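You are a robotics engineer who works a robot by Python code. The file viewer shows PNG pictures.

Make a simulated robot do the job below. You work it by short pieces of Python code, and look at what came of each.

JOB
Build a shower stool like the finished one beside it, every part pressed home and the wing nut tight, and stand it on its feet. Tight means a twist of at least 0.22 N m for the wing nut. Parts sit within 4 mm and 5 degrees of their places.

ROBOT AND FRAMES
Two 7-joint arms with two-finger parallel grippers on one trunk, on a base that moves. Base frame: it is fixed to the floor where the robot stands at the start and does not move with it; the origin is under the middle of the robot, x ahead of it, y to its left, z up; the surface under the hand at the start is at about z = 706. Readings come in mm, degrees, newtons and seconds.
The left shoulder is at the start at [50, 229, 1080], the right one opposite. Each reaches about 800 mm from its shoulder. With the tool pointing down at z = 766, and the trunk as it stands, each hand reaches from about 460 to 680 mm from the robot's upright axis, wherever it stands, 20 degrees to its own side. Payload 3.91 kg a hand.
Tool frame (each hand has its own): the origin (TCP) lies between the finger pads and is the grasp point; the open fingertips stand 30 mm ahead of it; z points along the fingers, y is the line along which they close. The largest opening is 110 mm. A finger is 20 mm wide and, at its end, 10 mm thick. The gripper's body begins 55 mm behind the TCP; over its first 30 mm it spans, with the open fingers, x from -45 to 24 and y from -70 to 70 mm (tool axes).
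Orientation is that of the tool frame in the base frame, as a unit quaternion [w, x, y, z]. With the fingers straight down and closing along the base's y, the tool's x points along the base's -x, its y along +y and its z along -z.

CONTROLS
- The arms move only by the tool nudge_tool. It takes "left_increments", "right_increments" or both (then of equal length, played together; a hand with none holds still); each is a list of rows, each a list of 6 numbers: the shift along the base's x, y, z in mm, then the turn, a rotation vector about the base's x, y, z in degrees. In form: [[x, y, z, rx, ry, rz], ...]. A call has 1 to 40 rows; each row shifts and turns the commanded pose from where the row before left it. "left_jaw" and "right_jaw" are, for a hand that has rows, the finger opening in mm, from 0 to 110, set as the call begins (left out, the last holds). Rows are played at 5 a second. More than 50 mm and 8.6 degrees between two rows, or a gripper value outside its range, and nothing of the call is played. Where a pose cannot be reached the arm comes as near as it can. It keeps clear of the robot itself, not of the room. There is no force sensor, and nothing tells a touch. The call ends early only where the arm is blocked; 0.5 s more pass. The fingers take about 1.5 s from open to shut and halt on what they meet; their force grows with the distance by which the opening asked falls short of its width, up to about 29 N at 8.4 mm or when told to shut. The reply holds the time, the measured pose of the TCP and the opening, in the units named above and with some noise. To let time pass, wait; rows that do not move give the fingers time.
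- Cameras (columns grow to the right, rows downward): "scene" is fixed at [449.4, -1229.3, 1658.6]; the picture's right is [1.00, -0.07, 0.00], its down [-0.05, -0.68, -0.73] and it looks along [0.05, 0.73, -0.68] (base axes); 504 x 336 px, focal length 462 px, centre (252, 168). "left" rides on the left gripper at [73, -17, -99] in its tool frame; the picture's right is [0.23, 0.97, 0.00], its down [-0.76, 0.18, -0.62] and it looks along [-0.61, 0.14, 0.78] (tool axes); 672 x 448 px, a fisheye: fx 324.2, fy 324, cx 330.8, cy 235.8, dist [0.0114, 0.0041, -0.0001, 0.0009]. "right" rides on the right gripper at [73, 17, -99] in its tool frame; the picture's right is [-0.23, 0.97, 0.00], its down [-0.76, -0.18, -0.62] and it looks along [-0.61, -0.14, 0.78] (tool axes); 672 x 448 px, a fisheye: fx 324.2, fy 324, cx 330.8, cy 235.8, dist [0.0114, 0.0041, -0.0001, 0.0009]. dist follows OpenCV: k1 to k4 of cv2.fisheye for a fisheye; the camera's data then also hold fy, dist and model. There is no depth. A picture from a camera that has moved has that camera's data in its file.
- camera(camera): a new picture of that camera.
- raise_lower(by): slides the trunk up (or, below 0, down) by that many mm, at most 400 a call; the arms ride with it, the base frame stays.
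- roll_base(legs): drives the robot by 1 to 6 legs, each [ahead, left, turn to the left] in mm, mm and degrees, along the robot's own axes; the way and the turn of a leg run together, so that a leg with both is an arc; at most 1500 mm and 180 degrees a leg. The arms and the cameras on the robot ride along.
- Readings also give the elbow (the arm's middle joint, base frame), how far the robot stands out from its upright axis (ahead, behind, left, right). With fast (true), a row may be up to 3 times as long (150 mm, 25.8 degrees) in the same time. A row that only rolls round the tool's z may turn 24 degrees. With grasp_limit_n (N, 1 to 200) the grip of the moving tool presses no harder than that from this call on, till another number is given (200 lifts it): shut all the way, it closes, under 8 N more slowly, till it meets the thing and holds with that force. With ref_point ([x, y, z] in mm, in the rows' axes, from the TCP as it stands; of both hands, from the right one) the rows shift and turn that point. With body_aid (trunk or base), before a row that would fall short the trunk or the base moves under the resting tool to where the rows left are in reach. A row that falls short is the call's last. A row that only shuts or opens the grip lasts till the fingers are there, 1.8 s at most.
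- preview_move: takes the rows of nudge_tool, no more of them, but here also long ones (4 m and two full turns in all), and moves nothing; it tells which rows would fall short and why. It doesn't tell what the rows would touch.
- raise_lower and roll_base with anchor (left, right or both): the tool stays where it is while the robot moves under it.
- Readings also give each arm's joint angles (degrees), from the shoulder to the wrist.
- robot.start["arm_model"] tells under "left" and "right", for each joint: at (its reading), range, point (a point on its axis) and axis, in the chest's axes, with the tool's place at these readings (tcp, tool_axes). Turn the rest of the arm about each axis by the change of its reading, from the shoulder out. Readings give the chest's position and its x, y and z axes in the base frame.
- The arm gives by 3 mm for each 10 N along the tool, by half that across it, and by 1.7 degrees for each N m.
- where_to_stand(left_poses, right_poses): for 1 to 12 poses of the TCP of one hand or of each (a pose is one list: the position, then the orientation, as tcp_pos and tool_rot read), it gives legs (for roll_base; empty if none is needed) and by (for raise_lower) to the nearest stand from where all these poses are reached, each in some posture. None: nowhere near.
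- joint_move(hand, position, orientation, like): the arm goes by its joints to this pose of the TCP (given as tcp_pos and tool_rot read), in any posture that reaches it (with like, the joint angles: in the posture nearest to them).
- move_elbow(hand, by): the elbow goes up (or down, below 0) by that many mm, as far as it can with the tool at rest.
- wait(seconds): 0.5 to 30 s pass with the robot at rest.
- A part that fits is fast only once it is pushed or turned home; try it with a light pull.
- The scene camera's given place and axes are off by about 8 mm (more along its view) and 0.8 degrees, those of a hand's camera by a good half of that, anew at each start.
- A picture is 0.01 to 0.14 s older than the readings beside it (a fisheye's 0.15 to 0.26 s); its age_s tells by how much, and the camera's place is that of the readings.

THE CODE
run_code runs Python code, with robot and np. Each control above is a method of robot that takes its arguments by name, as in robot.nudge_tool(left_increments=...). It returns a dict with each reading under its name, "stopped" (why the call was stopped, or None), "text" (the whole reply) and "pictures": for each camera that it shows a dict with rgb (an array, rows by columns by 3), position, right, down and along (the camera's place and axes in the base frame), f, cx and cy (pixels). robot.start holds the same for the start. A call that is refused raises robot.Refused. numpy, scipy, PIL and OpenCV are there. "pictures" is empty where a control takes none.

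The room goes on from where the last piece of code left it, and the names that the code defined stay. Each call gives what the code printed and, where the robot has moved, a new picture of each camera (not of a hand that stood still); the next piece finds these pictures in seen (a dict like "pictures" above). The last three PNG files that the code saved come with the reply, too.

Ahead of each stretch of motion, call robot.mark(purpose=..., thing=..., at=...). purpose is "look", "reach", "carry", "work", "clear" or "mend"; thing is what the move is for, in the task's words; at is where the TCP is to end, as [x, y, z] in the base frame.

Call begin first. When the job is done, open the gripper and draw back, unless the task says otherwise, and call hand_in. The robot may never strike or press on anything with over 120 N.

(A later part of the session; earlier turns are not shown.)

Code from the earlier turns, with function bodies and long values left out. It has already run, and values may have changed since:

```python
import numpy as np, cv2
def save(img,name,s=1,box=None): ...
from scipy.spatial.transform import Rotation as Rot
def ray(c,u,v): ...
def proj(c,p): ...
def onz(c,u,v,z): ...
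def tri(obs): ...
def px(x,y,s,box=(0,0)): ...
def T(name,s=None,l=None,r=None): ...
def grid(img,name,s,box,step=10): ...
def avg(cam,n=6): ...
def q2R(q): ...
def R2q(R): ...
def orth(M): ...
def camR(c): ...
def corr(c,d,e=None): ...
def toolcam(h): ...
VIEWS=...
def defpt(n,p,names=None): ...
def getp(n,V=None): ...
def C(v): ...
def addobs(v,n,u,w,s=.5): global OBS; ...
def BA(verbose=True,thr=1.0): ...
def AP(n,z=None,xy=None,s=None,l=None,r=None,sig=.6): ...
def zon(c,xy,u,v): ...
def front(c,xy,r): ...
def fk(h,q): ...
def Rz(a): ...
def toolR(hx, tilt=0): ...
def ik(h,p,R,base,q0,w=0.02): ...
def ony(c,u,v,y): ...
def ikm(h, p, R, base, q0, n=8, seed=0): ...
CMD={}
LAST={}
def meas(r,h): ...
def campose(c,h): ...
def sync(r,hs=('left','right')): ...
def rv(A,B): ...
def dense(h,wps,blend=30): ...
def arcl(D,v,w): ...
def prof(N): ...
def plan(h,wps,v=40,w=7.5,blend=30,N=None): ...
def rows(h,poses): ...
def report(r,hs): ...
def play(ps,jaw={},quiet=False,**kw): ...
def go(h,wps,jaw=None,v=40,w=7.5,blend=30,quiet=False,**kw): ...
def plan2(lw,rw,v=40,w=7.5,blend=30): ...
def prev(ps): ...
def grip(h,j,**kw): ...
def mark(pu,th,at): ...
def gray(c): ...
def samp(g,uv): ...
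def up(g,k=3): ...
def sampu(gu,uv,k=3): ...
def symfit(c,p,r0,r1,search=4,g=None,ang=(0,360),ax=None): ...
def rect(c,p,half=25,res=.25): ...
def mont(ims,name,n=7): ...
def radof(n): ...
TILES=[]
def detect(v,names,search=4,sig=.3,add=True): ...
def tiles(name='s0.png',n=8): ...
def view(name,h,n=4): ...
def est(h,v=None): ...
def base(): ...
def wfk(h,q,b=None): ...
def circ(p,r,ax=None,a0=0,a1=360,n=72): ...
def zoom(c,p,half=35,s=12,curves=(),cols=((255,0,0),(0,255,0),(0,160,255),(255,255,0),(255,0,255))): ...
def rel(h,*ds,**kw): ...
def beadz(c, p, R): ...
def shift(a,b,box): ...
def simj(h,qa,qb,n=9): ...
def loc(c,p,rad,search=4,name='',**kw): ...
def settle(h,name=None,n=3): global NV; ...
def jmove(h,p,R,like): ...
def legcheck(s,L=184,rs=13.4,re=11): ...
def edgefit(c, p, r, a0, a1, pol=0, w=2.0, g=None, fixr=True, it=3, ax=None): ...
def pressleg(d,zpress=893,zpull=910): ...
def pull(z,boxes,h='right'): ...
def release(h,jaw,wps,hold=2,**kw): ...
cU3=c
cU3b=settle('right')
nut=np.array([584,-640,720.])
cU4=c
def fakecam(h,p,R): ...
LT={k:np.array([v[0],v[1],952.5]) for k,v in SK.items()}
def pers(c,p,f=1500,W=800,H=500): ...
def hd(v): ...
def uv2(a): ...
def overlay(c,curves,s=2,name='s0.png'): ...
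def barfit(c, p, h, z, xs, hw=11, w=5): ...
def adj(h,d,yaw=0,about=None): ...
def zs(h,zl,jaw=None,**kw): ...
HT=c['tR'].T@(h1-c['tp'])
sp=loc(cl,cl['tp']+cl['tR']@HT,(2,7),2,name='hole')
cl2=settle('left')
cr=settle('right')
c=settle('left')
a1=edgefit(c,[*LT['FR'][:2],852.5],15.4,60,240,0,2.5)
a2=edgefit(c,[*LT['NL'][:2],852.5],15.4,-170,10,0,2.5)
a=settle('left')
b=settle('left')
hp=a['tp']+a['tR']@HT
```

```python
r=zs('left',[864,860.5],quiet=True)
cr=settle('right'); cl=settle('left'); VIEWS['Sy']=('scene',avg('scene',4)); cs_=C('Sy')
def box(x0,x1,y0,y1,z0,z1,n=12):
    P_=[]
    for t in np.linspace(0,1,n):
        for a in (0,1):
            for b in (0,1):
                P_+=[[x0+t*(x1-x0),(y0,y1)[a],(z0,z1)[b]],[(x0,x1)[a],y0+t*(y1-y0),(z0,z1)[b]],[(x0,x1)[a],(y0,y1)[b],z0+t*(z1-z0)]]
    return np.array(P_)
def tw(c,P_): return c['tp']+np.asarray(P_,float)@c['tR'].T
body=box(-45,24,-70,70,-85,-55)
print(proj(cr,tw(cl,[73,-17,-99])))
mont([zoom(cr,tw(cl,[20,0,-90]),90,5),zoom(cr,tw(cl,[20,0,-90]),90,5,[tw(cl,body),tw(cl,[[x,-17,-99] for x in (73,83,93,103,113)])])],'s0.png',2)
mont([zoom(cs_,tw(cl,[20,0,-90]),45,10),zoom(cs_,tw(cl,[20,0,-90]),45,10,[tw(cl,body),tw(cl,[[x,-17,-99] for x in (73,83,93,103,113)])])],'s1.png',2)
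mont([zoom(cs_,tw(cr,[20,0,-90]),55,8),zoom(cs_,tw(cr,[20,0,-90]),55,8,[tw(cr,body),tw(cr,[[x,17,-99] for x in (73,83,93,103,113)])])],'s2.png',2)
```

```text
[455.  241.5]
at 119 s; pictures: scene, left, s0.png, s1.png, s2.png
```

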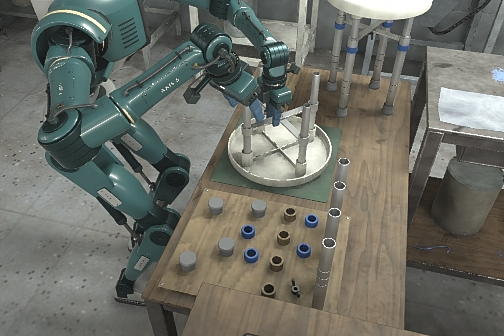

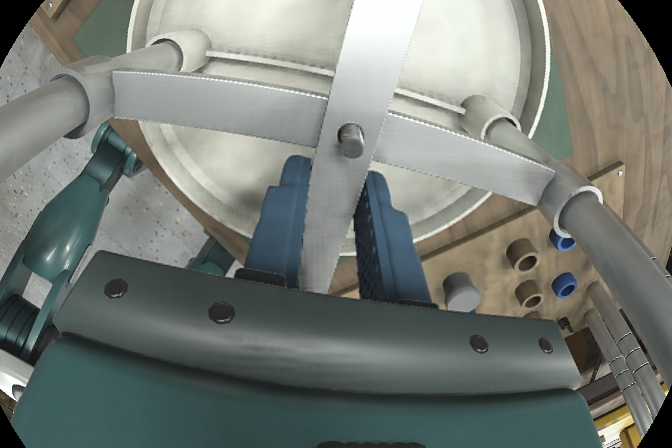

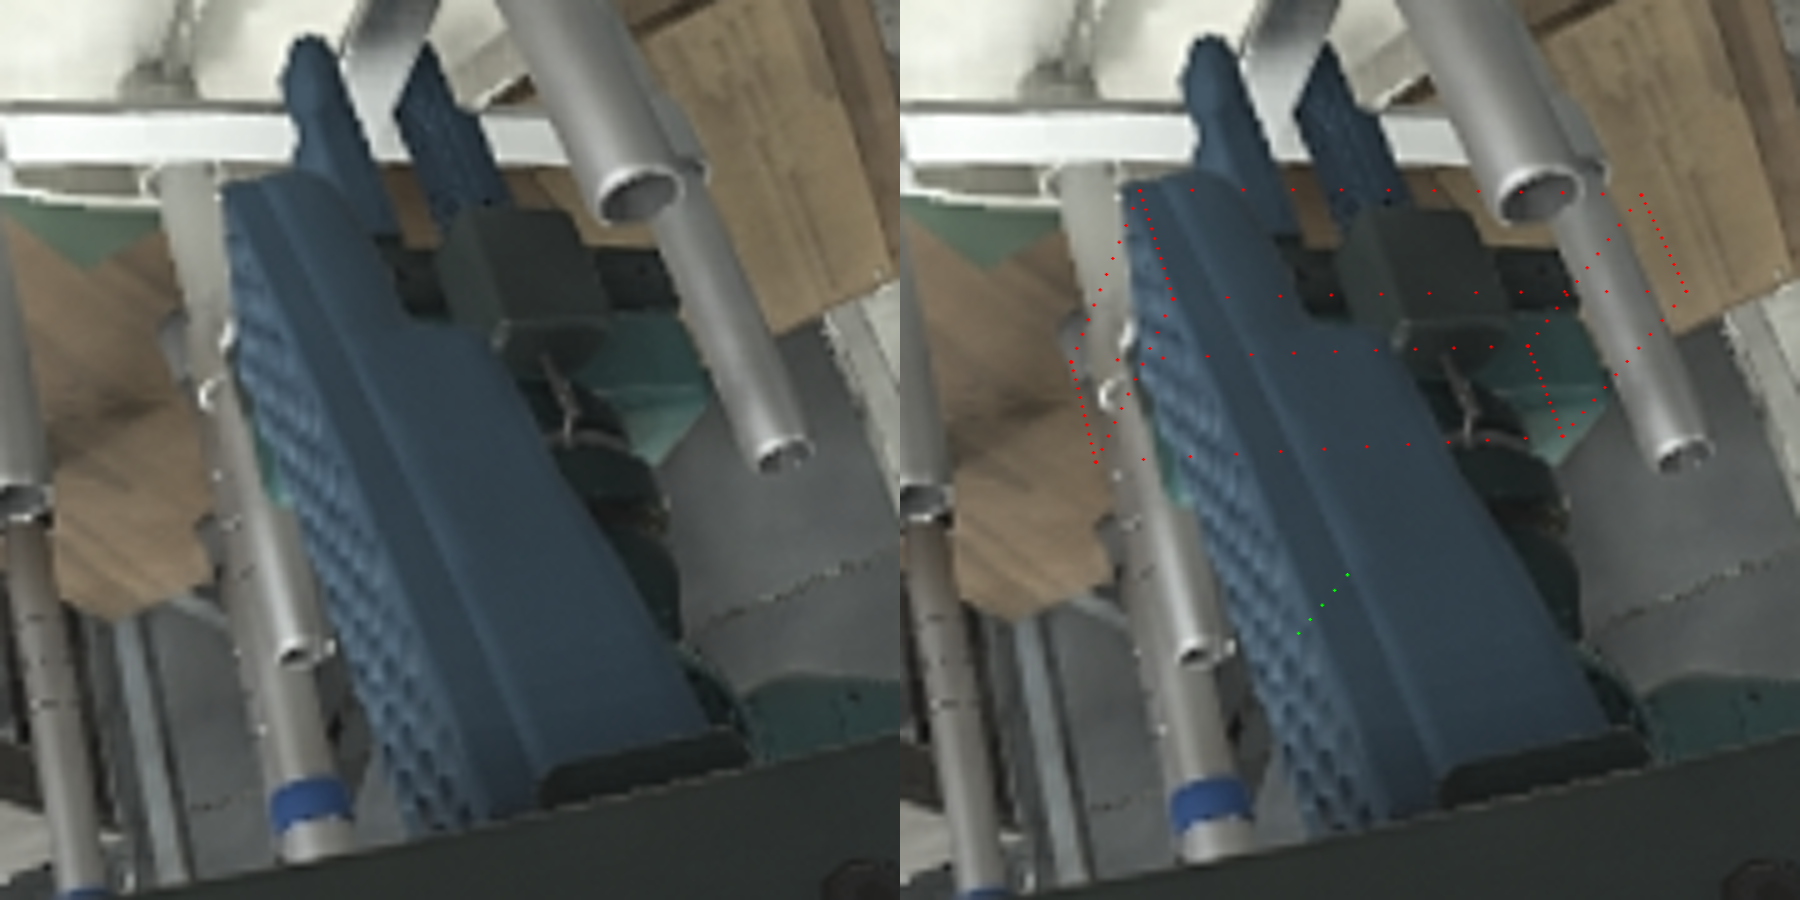

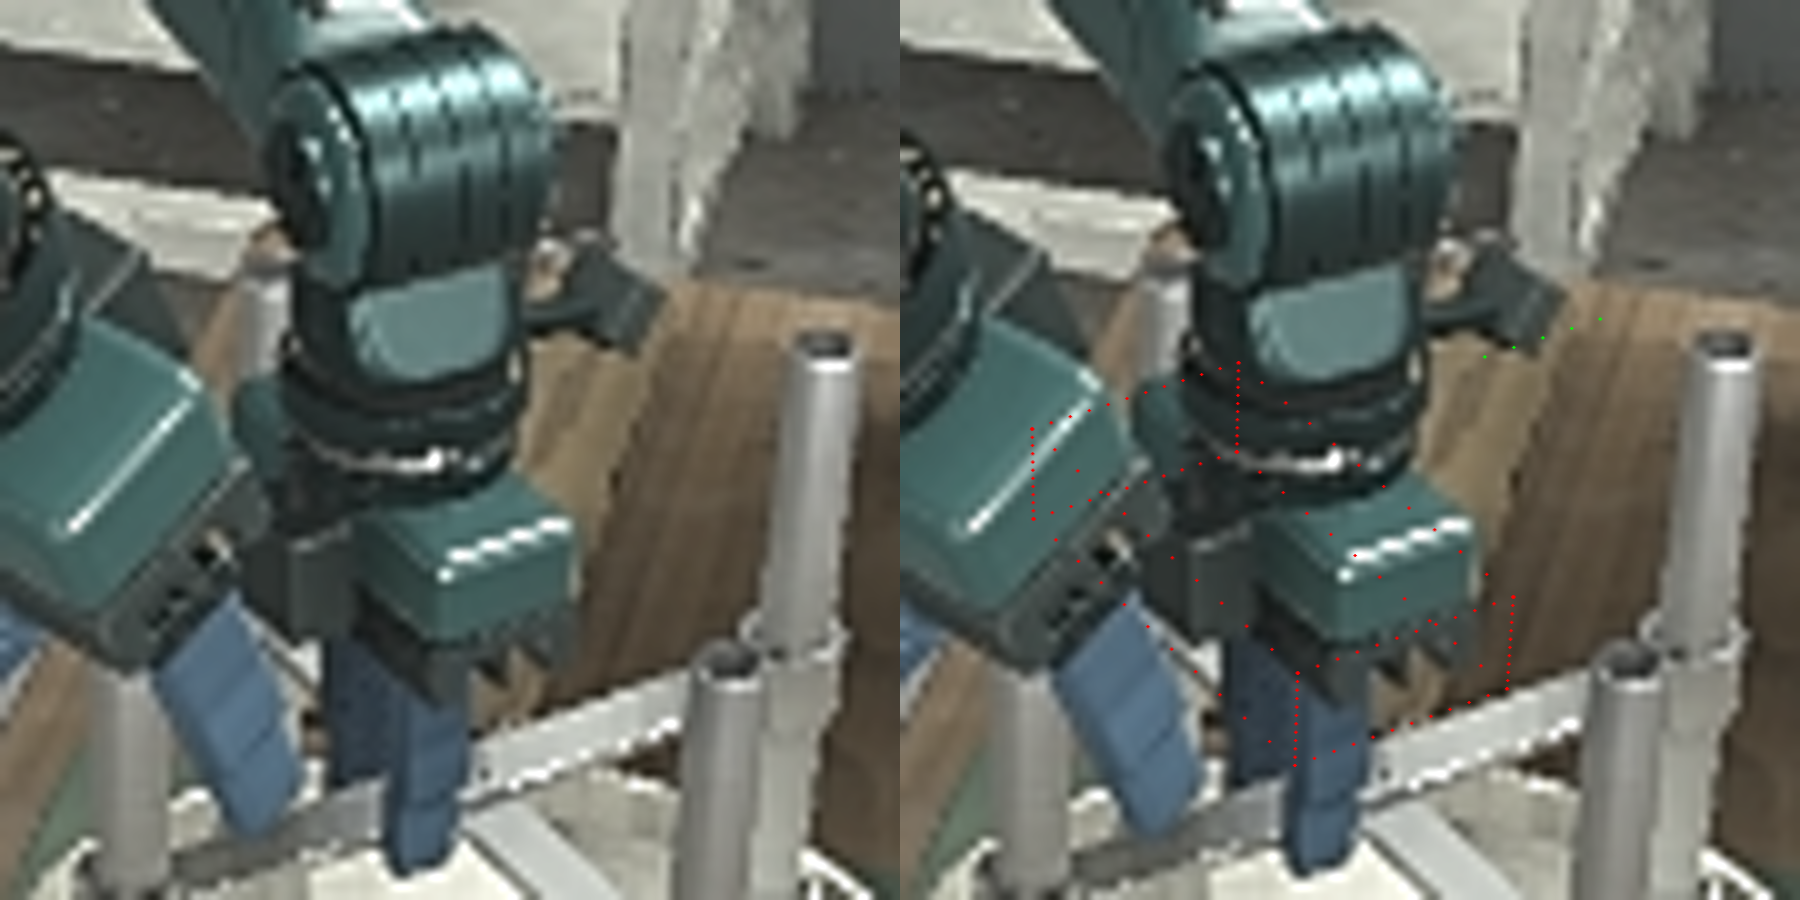

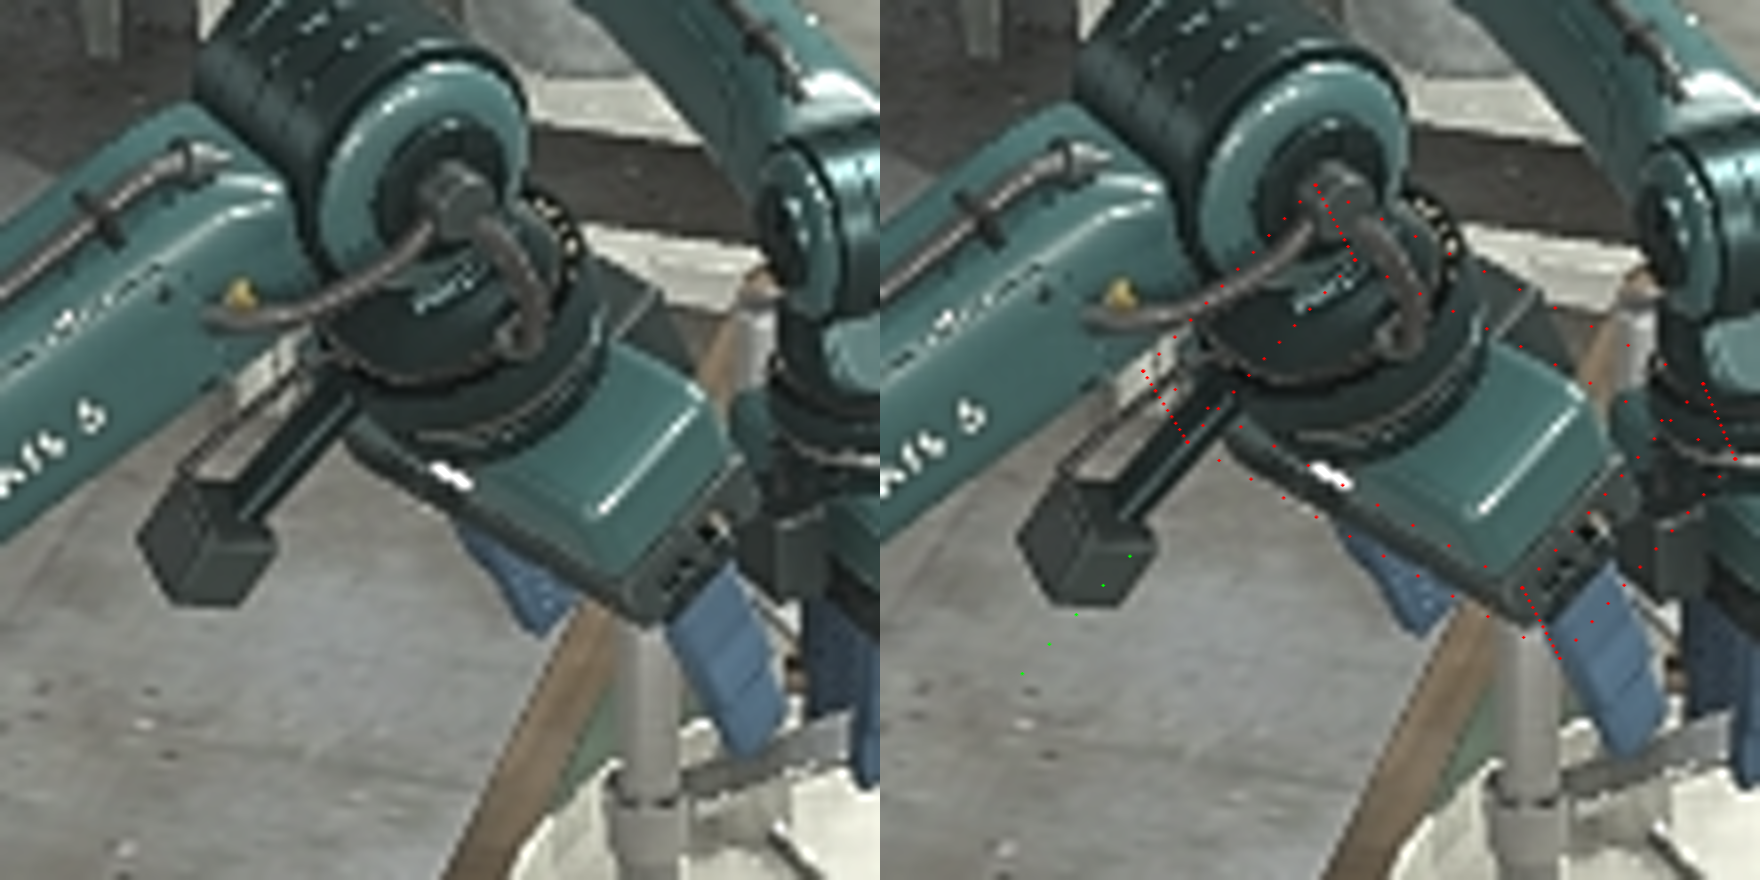

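```python
def collarpose(xy,zbot,hx,a=35,clr=2.5):
    R=toolR(hx,a); tip=np.array([xy[0],xy[1],zbot+clr+6*np.sin(np.radians(a))]); return tip-R@np.array([-4,0,30.]),R
qg=np.array([70,55,-70,90,80,-90,0.])
def chk(B,items,q0=qg,h='right'):
    for n,p,R in items:
        q1=q0.copy(); best=None
        for j7 in (0,-120,120):
            q1[6]=j7; o=ikm(h,p,R,B,q1,1)
            if best is None or (o[1],-o[2])<(best[1],-best[2]): best=o
            if best[1]<.2 and best[2]>=10: break
        print(f'{n:10s}',np.round(best[0]).astype(int),best[1],'margin',best[2],'elb',np.round(best[3]))
B3=(35,-180,35,1148)
it=[('nut',(584,-640,738),toolR(290)),('nutup',(560,-630,1000),toolR(290)),('stud',(599,-135,880),toolR(215)),('studup',(599,-135,1000),toolR(350))]
for k in ('c1','c2','c3','c4'): it.append((k,*collarpose(getp(k),706,-25)))
for k in LT: it+= [('col '+k,*collarpose(LT[k],852,-25)),('colup '+k,*collarpose(LT[k],975,-25))]
chk(B3,it)
B3=(35,-180,35,1280)
it=[]
for k in ('lt1','lt4'): it+=[(k,(*getp(k)[:2],890),toolR(200)),(k+'up',(*getp(k)[:2],1170),toolR(200))]
for k in LT: it+= [('leg '+k,(*LT[k][:2],1056),toolR(200)),('legup '+k,(*LT[k][:2],1170),toolR(200))]
for k in ('f1','f2','f3','f4'): it.append((k,(*getp(k)[:2],755),toolR(200)))
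chk(B3,it)
```

```text
nut        [  34   94  -92   67  125  -41 -118] 0.0 margin 39 elb [ 384. -594. 1148.]
nutup      [  60  122  -72   90  106  -82 -105] 0.0 margin 25 elb [ 262. -634. 1228.]
stud       [ 79  53 -89  93  83 -83  40] 0.0 margin 32 elb [ 505. -418. 1110.]
studup     [ 105   53 -103   94   99  -88  -95] 0.0 margin 27 elb [ 503. -420. 1195.]
c1         [ -1  91 -68 126   1 -65 -36] 0.0 margin 18 elb [ 391. -589. 1134.]
c2         [  4  99 -83 120  -8 -52 -25] 0.0 margin 24 elb [ 385. -592. 1175.]
c3         [ 31  81 -74 100  27 -55 -68] 0.0 margin 44 elb [ 413. -565. 1093.]
c4         [  9  93 -67 101  19 -40 -55] 0.0 margin 43 elb [ 392. -589. 1148.]
col FR     [  81   64 -100  110   47  -88  -67] 0.0 margin 27 elb [ 487. -471. 1121.]
colup FR   [ 110   65 -111  114   63  -95  -72] 0.0 margin 20 elb [ 481. -480. 1192.]
col FL     [  85   33 -102   76   55  -85  -70] 0.0 margin 30 elb [ 515. -310. 1120.]
colup FL   [ 102   34 -107   80   68  -91  -75] 0.0 margin 24 elb [ 513. -319. 1199.]
col NL     [  94   21 -115   96   67  -92  -41] 0.0 margin 23 elb [ 503. -246. 1162.]
colup NL   [ 115   21 -118   99   85  -92  -47] 0.0 margin 23 elb [ 484. -258. 1265.]
col NR     [  96   45 -121  131   57  -97  -30] 0.0 margin 13 elb [ 515. -376. 1163.]
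colup NR   [ 124   45 -123  135   81  -97  -37] 0.0 margin 9 elb [ 488. -397. 1267.]
lt1        [ 41  70 -60  59  86 -68   0] 0.0 margin 47 elb [ 443. -523. 1195.]
lt1up      [ 115   81 -105   71   90 -101    4] 0.0 margin 14 elb [ 433. -551. 1304.]
lt4        [  9  85 -57  44 125 -55 -39] 0.0 margin 39 elb [ 398. -581. 1241.]
lt4up      [ 52 107 -54  59  99 -94 -29] 0.0 margin 21 elb [ 339. -615. 1334.]
leg FR     [ 84  67 -88  91  87 -87  39] 0.0 margin 28 elb [ 481. -485. 1265.]
legup FR   [ 112   65 -105   89   99  -95   38] 0.0 margin 20 elb [ 478. -482. 1330.]
leg FL     [ 84  35 -85  55  85 -89  35] 0.0 margin 26 elb [ 516. -318. 1255.]
legup FL   [100  33 -95  53  96 -96  34] 0.0 margin 19 elb [ 513. -313. 1327.]
leg NL     [  93   37 -100   90   92  -82   68] 0.0 margin 33 elb [ 518. -328. 1288.]
legup NL   [103  36 -94  89 100 -94  67] 0.0 margin 21 elb [ 512. -329. 1337.]
leg NR     [ 91  67 -98 123  86 -84  71] 0.0 margin 21 elb [ 481. -485. 1279.]
legup NR   [109  66 -96 121 103 -96  70] 0.1 margin 19 elb [ 478. -485. 1325.]
f1         [ 12  74 -78 108  37 -42  72] 0.0 margin 36 elb [ 396. -564. 1178.]
f2         [ 23  72 -77  90  65 -40  42] 0.0 margin 54 elb [ 413. -548. 1179.]
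f3         [ -3  85 -73  96  53 -18  52] 0.0 margin 48 elb [ 386. -588. 1234.]
f4         [-16  86 -77 101  -9 -16 113] 0.0 margin 43 elb [ 378. -595. 1239.]
at 119 s; pictures: none, as the robot has not moved
```

```python
p=CMD['left'][0]
mark('clear','brace with hole',[470,190,1050])
pl=[CMD['left']]*2+plan('left',[((p[0],p[1],1010),CMD['left'][1]),((640,-50,1050),toolR(70,-25))],v=40,blend=30)
print(robot.preview_move(left_increments=rows('left',pl))['text'])
r=play({'left':pl},{'left':90})
def leg_to(x,y,th):
    b=LAST['robot x, y, heading']; D=Rz(-b[2])@np.array([x-b[0],y-b[1],0]); t=th-b[2]; a=np.radians(t)/2
    L=Rz(-t/2)@D*(a/np.sin(a) if abs(a)>1e-6 else 1); return [float(L[0]),float(L[1]),float(t)]
mark('reach','wing nut',[584,-640,738])
lg=leg_to(35,-180,35); print(lg)
r=robot.roll_base(legs=[lg],anchor='right'); print(r['text']); sync(r)
cl=settle('left'); cr=settle('right')
for h,c in (('left',cl),('right',cr)): CMD[h]=((c['tp']+np.array(LAST[h+'_tcp_pos']))/2,c['tR'])
```

```text
every row is in reach
left tcp [ 640.3  -51.2 1052.1] err [ 0.3 -1.2  2.1] rot [-0.2 -0.2 -0.1] jaw 90.3 q [ 86  17 -67  61  98 -95 -59] elb [ 455  220 1140]
[-75.03290637657535, -115.98547886655471, 40.0]
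time_s: 129.2
left_tcp_pos: [470.9, 181.7, 1050.2]
left_tool_rot: [0.178, 0.565, 0.796, -0.125]
left_gripper_width: 90.3
left_joint angles: [86.9, 16.9, -67.1, 60.7, 98.6, -95.3, -59.5]
left_elbow: [159.7, 272.1, 1137.1]
right_tcp_pos: [476.0, -402.1, 1079.4]
right_tool_rot: [0.203, -0.346, 0.913, 0.078]
right_gripper_width: 69.8
right_joint angles: [86.9, 128.8, -62.5, 136.2, 108.5, -80.5, 3.5]
right_elbow: [201.8, -645.4, 1167.6]
trunk travel left (down, up): [-366.0, 137.0]
robot x, y, heading: [33.8, -175.0, 34.1]
stands out: [633.0, 295.0, 375.0, 548.0]
chest position: [33.7, -174.7, 1145.9]
chest axes: [[0.8255, 0.5644, 0.0], [-0.5644, 0.8255, 0.0001], [0.0, -0.0001, 1.0]]
at 130 s; pictures: scene, left
```

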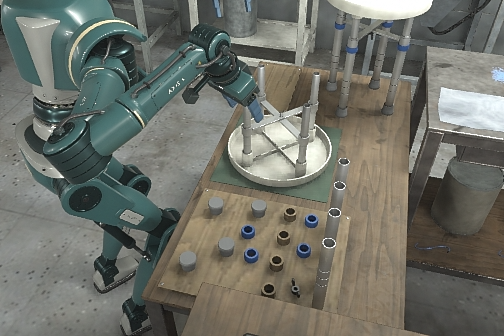

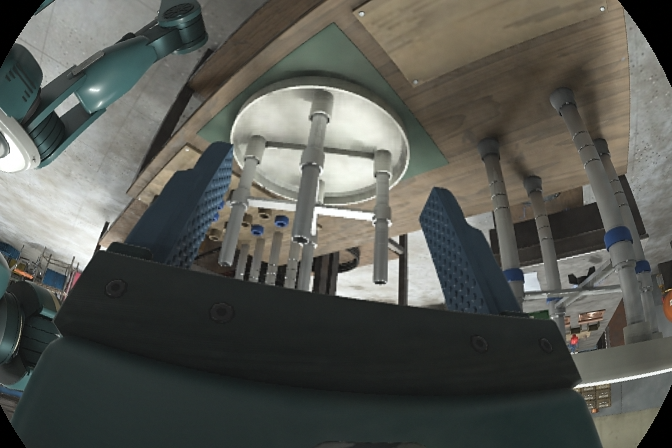

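```python
def unz(c,p,half,s,x,y):
    u,v=proj(c,p); return (int(u)-half+(x+.5)/s-.5,int(v)-half+(y+.5)/s-.5)
A,Bv=cU3,cU3b; R2c=C('R2'); S_=C('S0')
hub=tri([(A,*unz(A,nut,30,13,399,420)),(Bv,*unz(Bv,nut,30,13,1190-780,412)),(R2c,*px(447,335,10,(100,50))),(S_,*px(813,953,6,(160,130)))]); print('hub',hub)
w1=tri([(A,*unz(A,nut,30,13,185,503)),(Bv,*unz(Bv,nut,30,13,905-780,538)),(R2c,*px(285,403,10,(100,50)))]); print('wing1',w1)
w2=tri([(A,*unz(A,nut,30,13,588,412)),(Bv,*unz(Bv,nut,30,13,1422-780,425)),(R2c,*px(520,303,10,(100,50)))]); print('wing2',w2)
print('wing heading',hd(w1[0]-w2[0]),np.linalg.norm(w1[0]-w2[0]))
print(edgefit(Bv,hub[0],9,0,360,0,1.5,fixr=False))
for uv in ((128,150),(130,250),(133,60)): print('edge R15',onz(cU3,*uv,839),onz(cU3,*uv,839)[:2]@[.317,.948])
for uv in ((216,100),(200,200),(232,30)): print('edge R20',onz(cU4,*uv,839),onz(cU4,*uv,839)[:2]@[.317,.948])
n0=hub[0]
mont([zoom(Bv,n0,25,14,[circ(n0,9),circ([n0[0],n0[1],706],9,n=30),np.array([w1[0],w2[0]])]),zoom(R2c,n0,25,14,[circ(n0,9),circ([n0[0],n0[1],706],9,n=30),np.array([w1[0],w2[0]])])],'s0.png',2)
save(cl['rgb'],'s1.png',7,(470,200,672,400))
```

```text
hub (array([ 585.6, -639.7,  718.9]), [array([ 0.6, -0.4]), array([-0.4,  0.6]), array([-0.2, -0.5]), array([0.3, 0.1])])
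wing1 (array([ 589.9, -658. ,  729.6]), [array([ 0.2, -0.4]), array([-0.4,  0.4]), array([0.1, 0. ])])
wing2 (array([ 581.4, -621.2,  730.8]), [array([ 0.2, -0.3]), array([-0.5,  0.5]), array([ 0.2, -0.1])])
wing heading -76.94667422424612 37.85283618352291
(array([ 585.3, -639.5,  718.9]), np.float64(8.863515446296693), np.float64(0.13838401239061232))
edge R15 [ 574.6 -754.5  839. ] -533.0987651722055
edge R15 [ 699.6 -796.8  839. ] -533.5995915147851
edge R15 [ 492.9 -730.   839. ] -535.7670111448803
edge R20 [ 508.4 -737.1  839. ] -537.5829988433209
edge R20 [ 603.6 -766.6  839. ] -535.3432917118964
edge R20 [ 453.5 -720.3  839. ] -539.1071928254138
at 130 s; pictures: s0.png, s1.png
```

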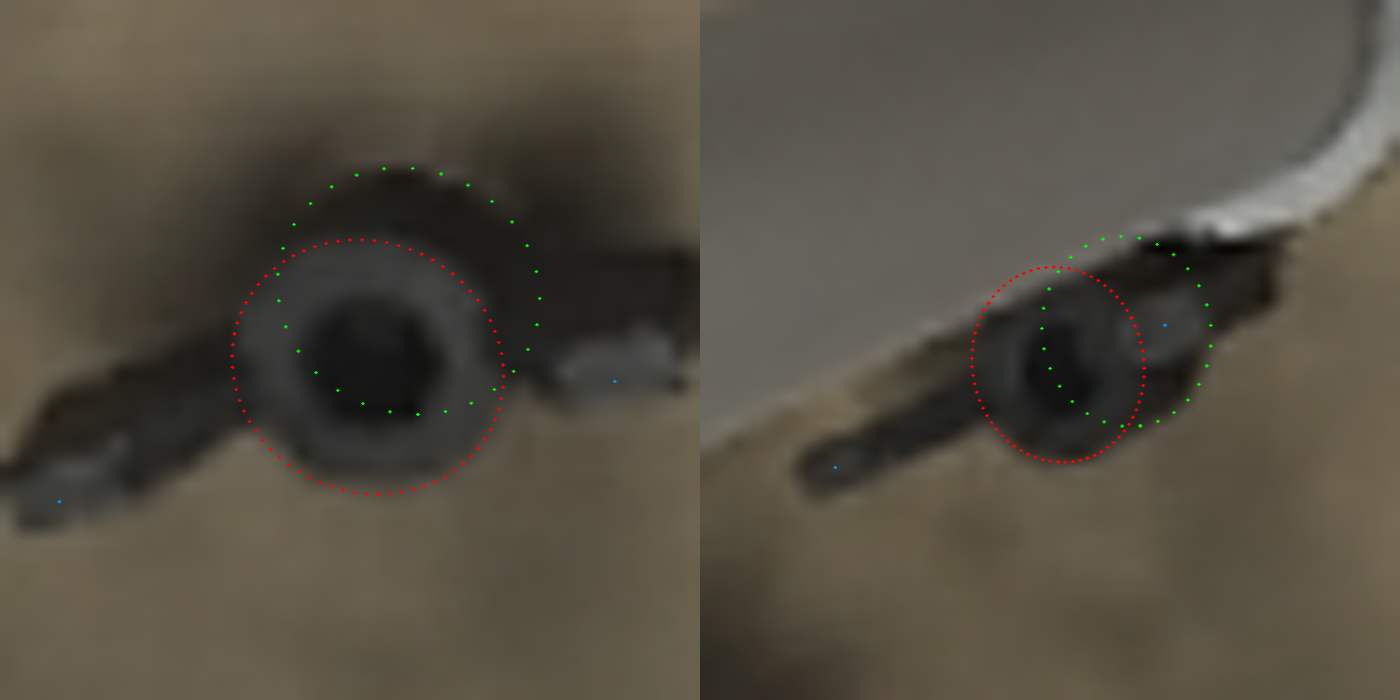

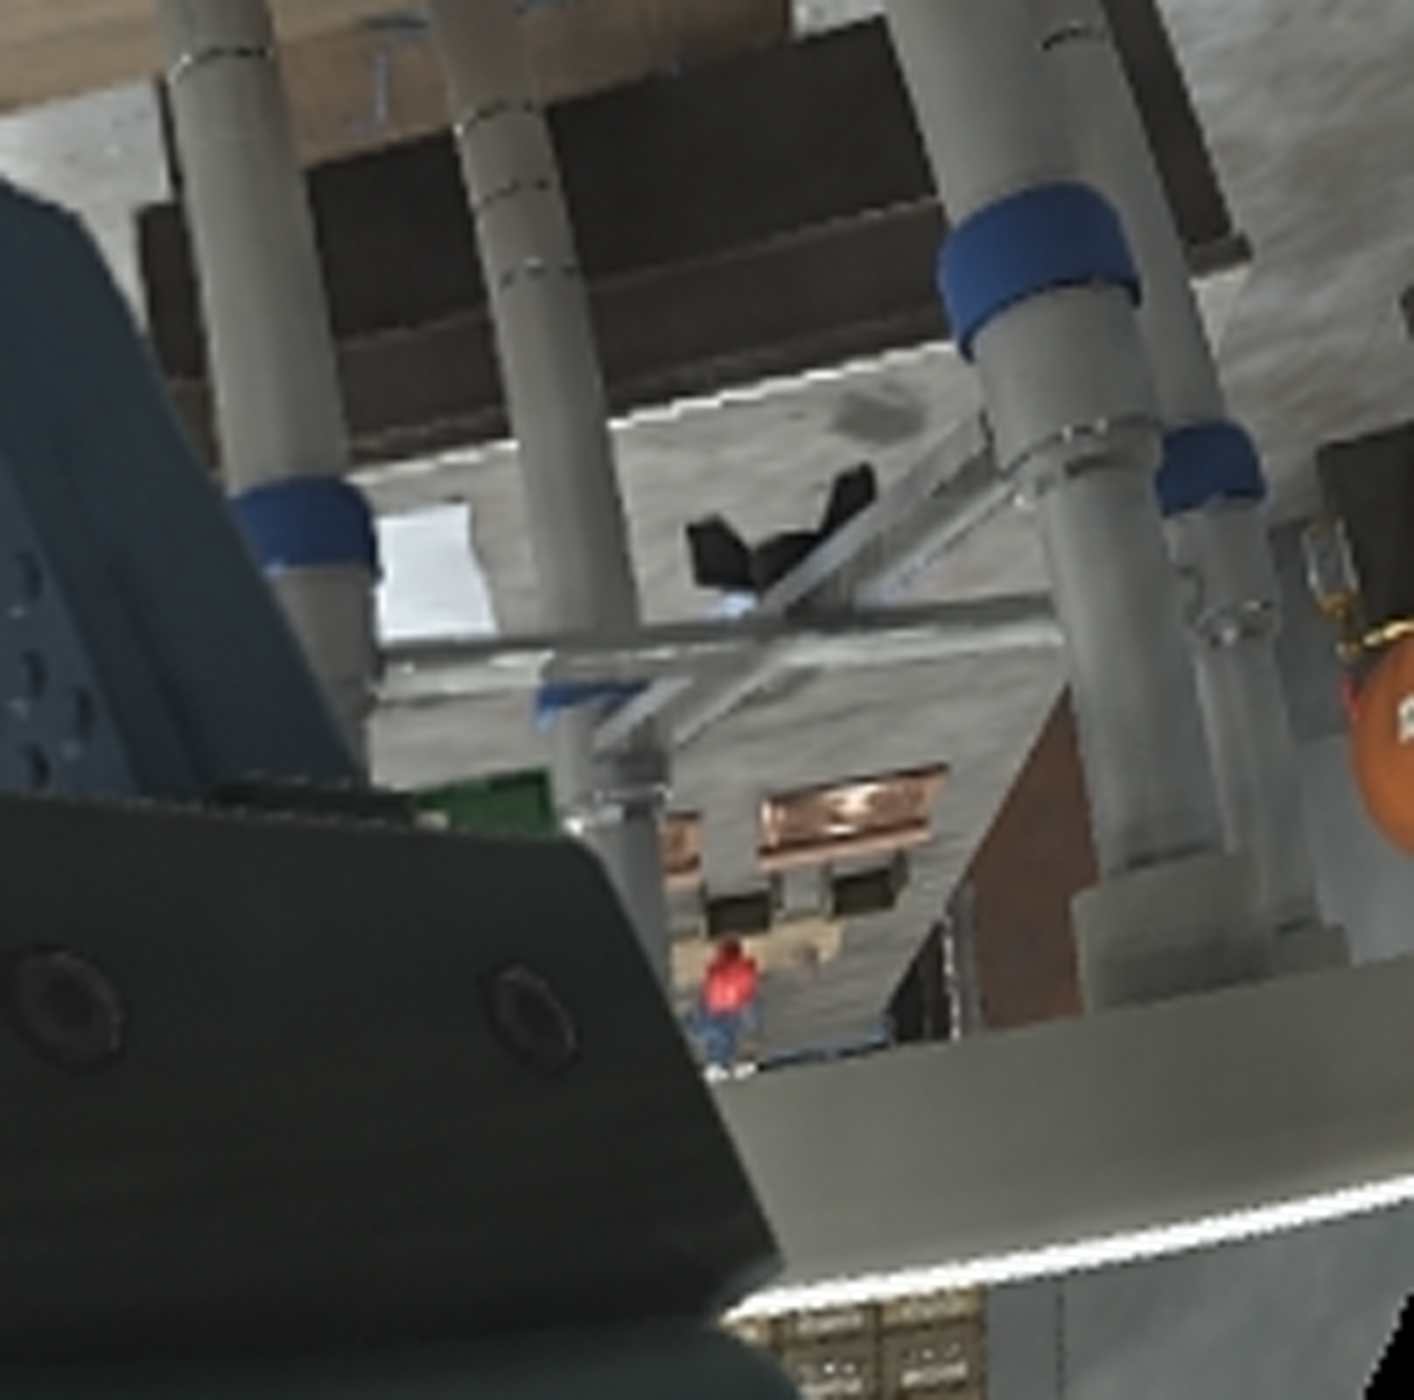

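```python
def surf(x0,x1,y0,y1,z0,z1,st=5):
    g=[np.linspace(a,b,max(2,int(abs(b-a)/st)+1)) for a,b in ((x0,x1),(y0,y1),(z0,z1))]; G=np.stack(np.meshgrid(*g,indexing='ij'),-1); m=np.ones(G.shape[:3],bool); m[1:-1,1:-1,1:-1]=False; return G[m]
def sph(c,r,n=200):
    i=np.arange(n)+.5; z=1-2*i/n; a=np.pi*(1+5**.5)*i; return np.array(c)+r*np.stack([np.sqrt(1-z*z)*np.cos(a),np.sqrt(1-z*z)*np.sin(a),z],1)
def gmodel(j,h='right'):
    sy=1 if h=='right' else -1; M={}
    M['finger']=np.vstack([surf(-10,10,s*j/2,s*(j/2+10),8,30) for s in (1,-1)]+[surf(-10,10,s*j/2,s*(j/2+16),-55,8) for s in (1,-1)])
    M['body']=np.vstack([surf(-24,24,-63,63,-105,-55,6),surf(-45,-24,-19,19,-97,-55)])
    M['flange']=np.vstack([circ([0,0,z],39,n=36) for z in range(-160,-99,10)]); M['wrist']=sph([0,0,-190],48)
    M['cam']=np.vstack([sph([80,19*sy,-108],19,100)]+[sph([30+t*45,(7+t*10)*sy,-120+t*6],7,20) for t in np.linspace(0,1,6)])
    return M
def dcyl(P_,xy,r,z0,z1):
    a=np.linalg.norm(P_[:,:2]-np.asarray(xy)[:2],axis=1)-r; b=np.maximum(z0-P_[:,2],P_[:,2]-z1)
    return np.where((a>0)&(b>0),np.hypot(a,b),np.maximum(a,b))
def dside(P_):
    a=P_[:,:2]@[.317,.948]+534; b=P_[:,2]-841
    return np.where((a>0)&(b>0),np.hypot(a,b),np.maximum(a,b))
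OB={k:(getp(k)[:2],13.6,700,938) for k in ('lt1','lt2','lt3','lt4')}
OB.update({'cup'+k:(getp(k)[:2],17.5,700,731) for k in ('ut1','ut2','ut3','ut4')}); OB.update({k:(getp(k)[:2],17.5,700,726) for k in ('c1','c2','c3','c4')}); OB.update({k:(getp(k)[:2],20.5,700,742) for k in ('f1','f2','f3','f4')})
OB.update({k:(LT[k][:2],11,700,953) for k in LT}); OB['seat']=((599,-135),162,699,738); OB['model']=((921,144),162,1065,1112)
def clear(poses,j,h='right',skip=(),top=4):
    M=gmodel(j,h); out={}
    for p,R in poses:
        for n,Q in M.items():
            W=p+Q@R.T
            for k,o in OB.items():
                if k not in skip and np.linalg.norm(p[:2]-np.asarray(o[0]))<330+o[1]: out[(n,k)]=min(out.get((n,k),1e9),dcyl(W,*o).min())
            out[(n,'side')]=min(out.get((n,'side'),1e9),dside(W).min())
    return [(a+'-'+b,round(float(v),1)) for (a,b),v in sorted(out.items(),key=lambda t:t[1])[:top]]
def lean(R,a,toward): return Rot.from_rotvec(np.radians(a)*uv2(toward+90)).as_matrix()@R
NUT=np.array([585.4,-639.6,706])
for hx in (-77,-70,-64,103,113):
    for la,tw_ in ((0,0),(3,165),(4,150),(5,165)):
        R=lean(toolR(hx),la,tw_); p=NUT+[0,0,3.5]-R[:,2]*30
        print(hx,la,tw_,clear([(p,R)],32))
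```

```text
-77 0 0 [('wrist-lt4', 0.0), ('body-lt3', 2.4), ('flange-lt4', 9.3), ('body-lt4', 12.4)]
-77 3 165 [('body-lt3', 6.3), ('wrist-lt4', 11.0), ('finger-cuput4', 11.6), ('body-lt4', 14.3)]
-77 4 150 [('body-lt3', 6.8), ('finger-cuput4', 11.6), ('wrist-lt4', 15.2), ('body-lt4', 16.3)]
-77 5 165 [('body-lt3', 9.0), ('finger-cuput4', 11.0), ('body-lt4', 15.8), ('cam-side', 16.7)]
-70 0 0 [('wrist-lt4', 0.9), ('body-lt3', 4.2), ('flange-lt4', 8.9), ('finger-cuput4', 12.0)]
-70 3 165 [('body-lt3', 7.9), ('wrist-lt4', 10.4), ('finger-cuput4', 11.0), ('flange-lt4', 15.1)]
-70 4 150 [('body-lt3', 8.0), ('finger-cuput4', 10.8), ('wrist-lt4', 15.2), ('flange-lt4', 17.9)]
-70 5 165 [('finger-cuput4', 10.3), ('body-lt3', 10.4), ('wrist-lt4', 17.6), ('flange-lt4', 19.4)]
-64 0 0 [('wrist-lt4', 0.0), ('body-lt3', 4.9), ('flange-lt4', 9.0), ('finger-cuput4', 12.3)]
-64 3 165 [('body-lt3', 8.2), ('finger-cuput4', 11.2), ('wrist-lt4', 11.3), ('flange-lt4', 15.4)]
-64 4 150 [('body-lt3', 8.3), ('finger-cuput4', 11.0), ('wrist-lt4', 15.7), ('flange-lt4', 18.1)]
-64 5 165 [('finger-cuput4', 10.5), ('body-lt3', 10.7), ('wrist-lt4', 18.1), ('flange-lt4', 19.5)]
103 0 0 [('wrist-lt4', 0.6), ('body-lt3', 2.4), ('body-lt4', 4.1), ('flange-lt4', 8.9)]
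103 3 165 [('body-lt3', 6.3), ('body-lt4', 8.5), ('wrist-lt4', 10.9), ('finger-cuput4', 11.6)]
103 4 150 [('body-lt3', 6.8), ('body-lt4', 9.6), ('finger-cuput4', 11.6), ('wrist-lt4', 15.6)]
103 5 165 [('body-lt3', 9.0), ('finger-cuput4', 11.0), ('body-lt4', 11.5), ('wrist-lt4', 17.8)]
113 0 0 [('body-lt4', -0.7), ('wrist-lt4', 0.2), ('body-lt3', 4.6), ('flange-lt4', 8.9)]
113 3 165 [('body-lt4', 3.7), ('body-lt3', 8.3), ('finger-cuput4', 11.0), ('wrist-lt4', 11.1)]
113 4 150 [('body-lt4', 5.4), ('body-lt3', 8.2), ('finger-cuput4', 10.8), ('wrist-lt4', 15.3)]
113 5 165 [('body-lt4', 6.8), ('finger-cuput4', 10.3), ('body-lt3', 10.6), ('wrist-lt4', 18.5)]
at 130 s; pictures: none, as the robot has not moved
```

```python
for k in ('c1','c2','c3','c4'):
    for hx in (-70,-50,-30,-10):
        p,R=collarpose(getp(k),706,hx); print(k,hx,clear([(p,R),(p+[0,0,60],R),(p+[0,0,150],R)],48,skip=(k,),top=3))
for k in LT:
    for hx in (-50,-30):
        print(k,hx,clear([collarpose(LT[k],z,hx) for z in (852.5,880,910,940)],35,top=3))
```

```text
c1 -70 [('finger-f2', 8.4), ('finger-f3', 22.4), ('body-f1', 24.9)]
c1 -50 [('finger-f2', 10.0), ('finger-f3', 18.4), ('body-f1', 22.9)]
c1 -30 [('finger-f3', 14.9), ('finger-f2', 16.5), ('body-f1', 21.9)]
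c1 -10 [('finger-f3', 8.5), ('finger-f2', 20.2), ('finger-c2', 22.7)]
c2 -70 [('finger-f3', -2.6), ('finger-cuput3', 21.3), ('body-f3', 28.4)]
c2 -50 [('finger-f3', 5.6), ('body-f3', 18.8), ('finger-c1', 21.5)]
c2 -30 [('finger-f3', 13.8), ('finger-c1', 14.6), ('body-f3', 16.1)]
c2 -10 [('finger-f3', 14.4), ('body-f3', 16.1), ('finger-c1', 16.4)]
c3 -70 [('finger-cuput1', 2.8), ('finger-lt1', 10.1), ('wrist-FR', 29.8)]
c3 -50 [('finger-cuput1', 12.3), ('finger-lt1', 20.5), ('body-cuput1', 30.0)]
c3 -30 [('finger-cuput1', 20.7), ('body-cuput1', 27.7), ('finger-lt1', 29.9)]
c3 -10 [('finger-cuput1', 17.7), ('body-cuput1', 27.9), ('finger-cuput2', 33.6)]
c4 -70 [('finger-cuput2', 13.1), ('finger-lt2', 14.5), ('finger-cuput3', 24.9)]
c4 -50 [('finger-lt2', 18.1), ('finger-cuput3', 20.9), ('finger-cuput2', 21.4)]
c4 -30 [('finger-cuput3', 17.1), ('finger-cuput2', 19.6), ('body-cuput2', 27.5)]
c4 -10 [('finger-cuput2', 11.7), ('finger-cuput3', 22.1), ('body-cuput2', 31.2)]
FR -50 [('finger-FR', 6.5), ('body-FR', 15.0), ('body-NR', 40.6)]
FR -30 [('finger-FR', 6.5), ('body-FR', 15.0), ('flange-NR', 40.0)]
FL -50 [('finger-FL', 6.5), ('body-FL', 15.0), ('body-NL', 41.8)]
FL -30 [('finger-FL', 6.5), ('body-FL', 15.0), ('flange-NL', 41.2)]
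NL -50 [('finger-NL', 6.5), ('body-NL', 15.0), ('flange-NL', 46.3)]
NL -30 [('finger-NL', 6.5), ('body-NL', 15.0), ('flange-NL', 46.3)]
NR -50 [('finger-NR', 6.5), ('body-NR', 15.0), ('flange-NR', 46.3)]
NR -30 [('finger-NR', 6.5), ('body-NR', 15.0), ('flange-NR', 46.3)]
at 130 s; pictures: none, as the robot has not moved
```

```python
HC=-30
ph,RC=collarpose(getp('c3'),706+45,HC)
pl=plan('right',[((600,-420,900),toolR(315,25)),(ph,RC)],v=40,w=8,blend=60)
print(len(pl),robot.preview_move(right_increments=rows('right',pl))['text']); print(clear(pl,70))
```

```text
18 every row is in reach
[('finger-c3', 32.8), ('finger-lt1', 33.3), ('cam-lt1', 41.0), ('finger-cuput2', 45.3)]
at 130 s; pictures: scene
```

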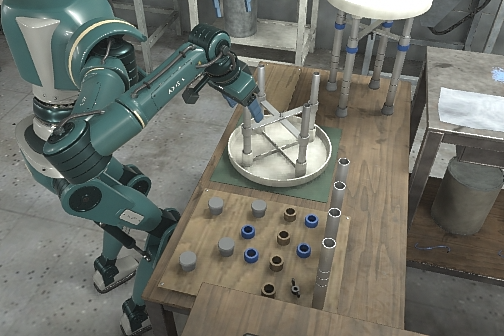

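```python
mark('reach','collar',collarpose(getp('c3'),706,HC)[0])
r=play({'right':pl},{'right':50})
c=settle('right'); print(c['tp'],rv(RC,c['tR']))
t=loc(c,getp('c3'),(10,19),6,name='c3'); tiles()
```

```text
right tcp [ 642.3 -425.3  782.4] err [-0.7  0.9 -1.4] rot [ 0.1  0.  -0.1] jaw 49.5 q [ 50  85 -88 105  34 -61 -68] elb [ 407 -568 1117]
[ 641.6 -426.4  783.9] [ 0.2  0.  -0.1]
c3 [ 654.4 -433.8  725.6] d [-0.7 -0.6  0. ] (np.float64(11.4), np.float64(16.2)) 421
at 135 s; pictures: scene, right, s0.png
```

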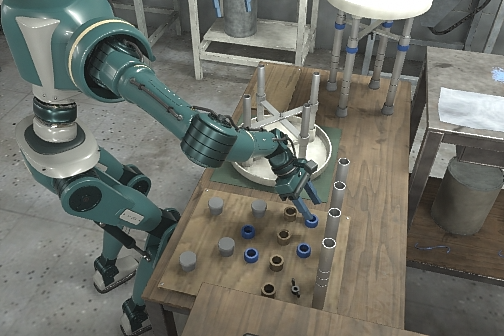

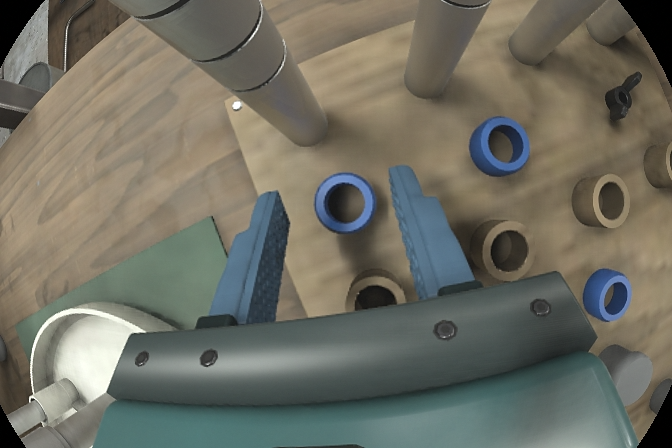

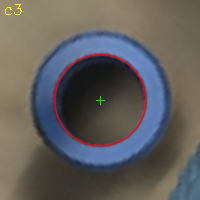

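```python
def pickcollar(c,t):
    g,_=collarpose(t,706,HC); d=g-c['tp']; p=CMD['right'][0]
    r=go('right',[(p[0]+d[0],p[1]+d[1],g[2])],v=18); r=grip('right',0)
    c=settle('right'); t2=loc(c,t,(10,14),3,name='held'); TILES.clear()
    CT=c['tR'].T@(t2-c['tp']); print('in tool',CT); return c,CT
cc,CT=pickcollar(c,t)
def collarplan(k,CT,via=(),zb=963):
    top=np.array([LT[k][0],LT[k][1],zb+19.6]); g=top-RC@CT; p=CMD['right'][0]
    return g,plan('right',list(via)+[(g[0],g[1],g[2]+22),g],v=44,blend=[45]*len(via)+[14])
p=CMD['right'][0]
g,pl=collarplan('FL',CT,[(p[0]-15,p[1]+5,1020)])
print(len(pl),robot.preview_move(right_increments=rows('right',pl))['text']); print(clear(pl,35,skip=('c3',)))
```

```text
right tcp [ 642.9 -425.9  740.9] err [-0.8  0.6  2.1] rot [ 0.1 -0.2 -0.1] jaw 49.4 q [ 46  80 -89  99  30 -58 -64] elb [ 418 -554 1095]
right tcp [ 642.6 -425.4  740.9] err [-1.1  1.1  2.1] rot [-0.2 -0.  -0.2] jaw 34.6 q [ 46  80 -89  99  30 -58 -64] elb [ 418 -554 1095]
held [ 655.6 -433.7  725.6] d [1.2 0.  0. ] (np.float64(11.8), np.float64(12.6)) 320
in tool [ 3.2 -0.4 21.3]
17 every row is in reach
[('finger-FL', 16.5), ('finger-cuput1', 26.6), ('finger-lt1', 29.1), ('finger-FR', 36.9)]
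at 137 s; pictures: scene, right
```

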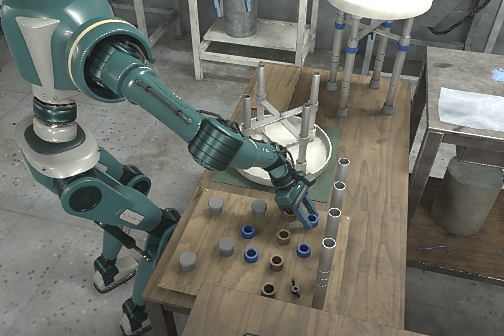

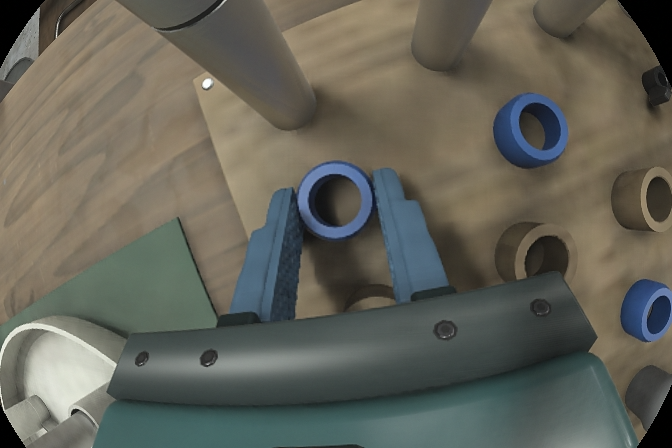

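```python
mark('carry','collar',g-[0,0,110])
r=play({'right':pl})
def collarcheck(k,CT):
    c=settle('right'); top=c['tp']+c['tR']@CT
    bl=c['rgb'][...,2].astype(float)-c['rgb'][...,0]
    t=edgefit(c,top,11.8,0,360,1,1.5,g=bl); l=symfit(c,LT[k],8,10.2,4); print('collar',t,'leg',l,'rot',rv(RC,c['tR']))
    mont([zoom(c,top,48,8),zoom(c,top,48,8,[circ(t[0],11.8),circ(l[0],9,n=36),circ(t[0]-[0,0,19.6],11.8,n=36)])],'s0.png',2)
    return c,t[0],l[0]
c,t,l=collarcheck('FL',CT)
```

```text
right tcp [689.1 -75.8 999.4] err [-1.4 -0.2  1.2] rot [-0.1  0.1 -0.2] jaw 34.6 q [  83   33  -78   77   48 -106  -79] elb [ 514 -308 1123]
collar (array([702.2, -83.7, 984. ]), 11.8, np.float64(0.21126771219945029)) leg (array([702.9, -81.7, 952.5]), np.float64(261.27269609674045), (np.float64(9.4), np.float64(8.2))) rot [-0.1  0.1 -0.1]
at 142 s; pictures: scene, right, s0.png
```

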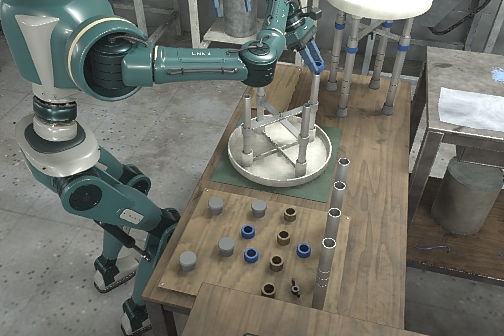

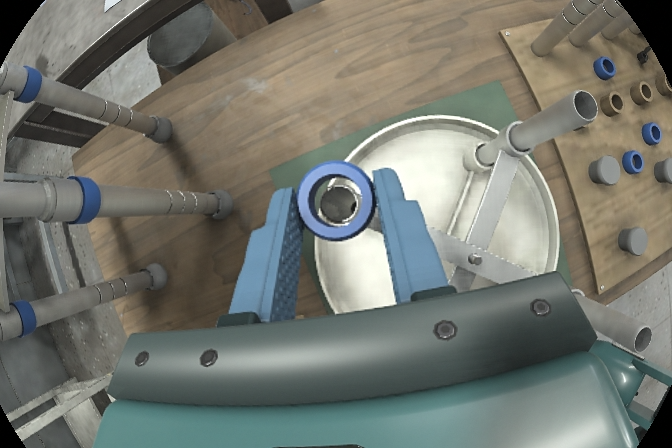

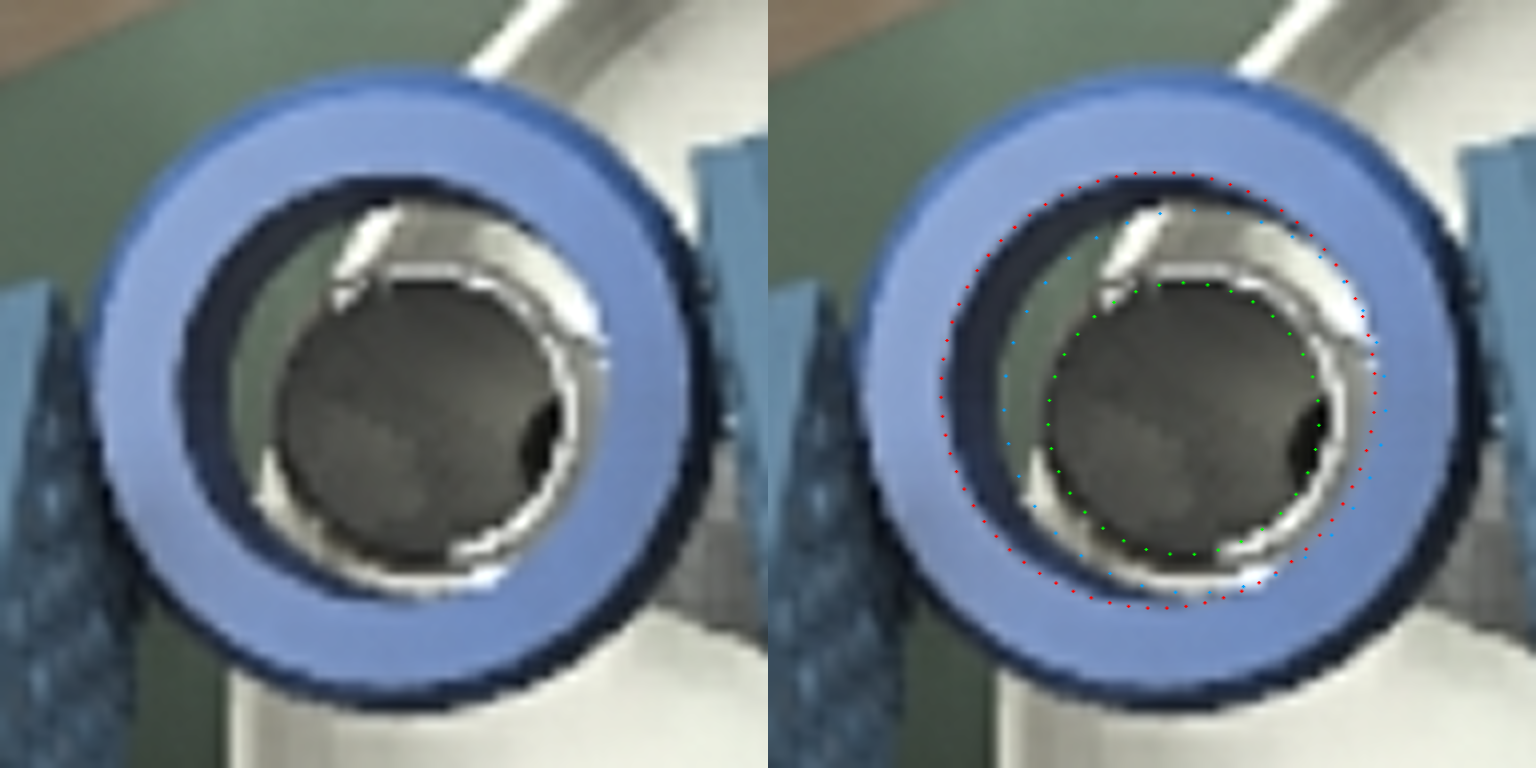

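```python
mark('work','collar',g-[0,0,111])
d=l-t; r=rel('right',(d[0],d[1],-4),(0,0,-22),v=7,blend=2)
c=settle('right'); top=c['tp']+c['tR']@CT; print(top); mont([zoom(c,top,48,8,[circ(top,11.8)])],'s0.png',1)
```

```text
right tcp [691.3 -74.2 972.5] err [ 0.1 -0.6  0.3] rot [-0.1  0.1 -0.3] jaw 34.6 q [  80   32  -79   76   47 -103  -78] elb [ 512 -306 1110]
[703.7 -82.4 957.2]
at 143 s; pictures: scene, right, s0.png
```

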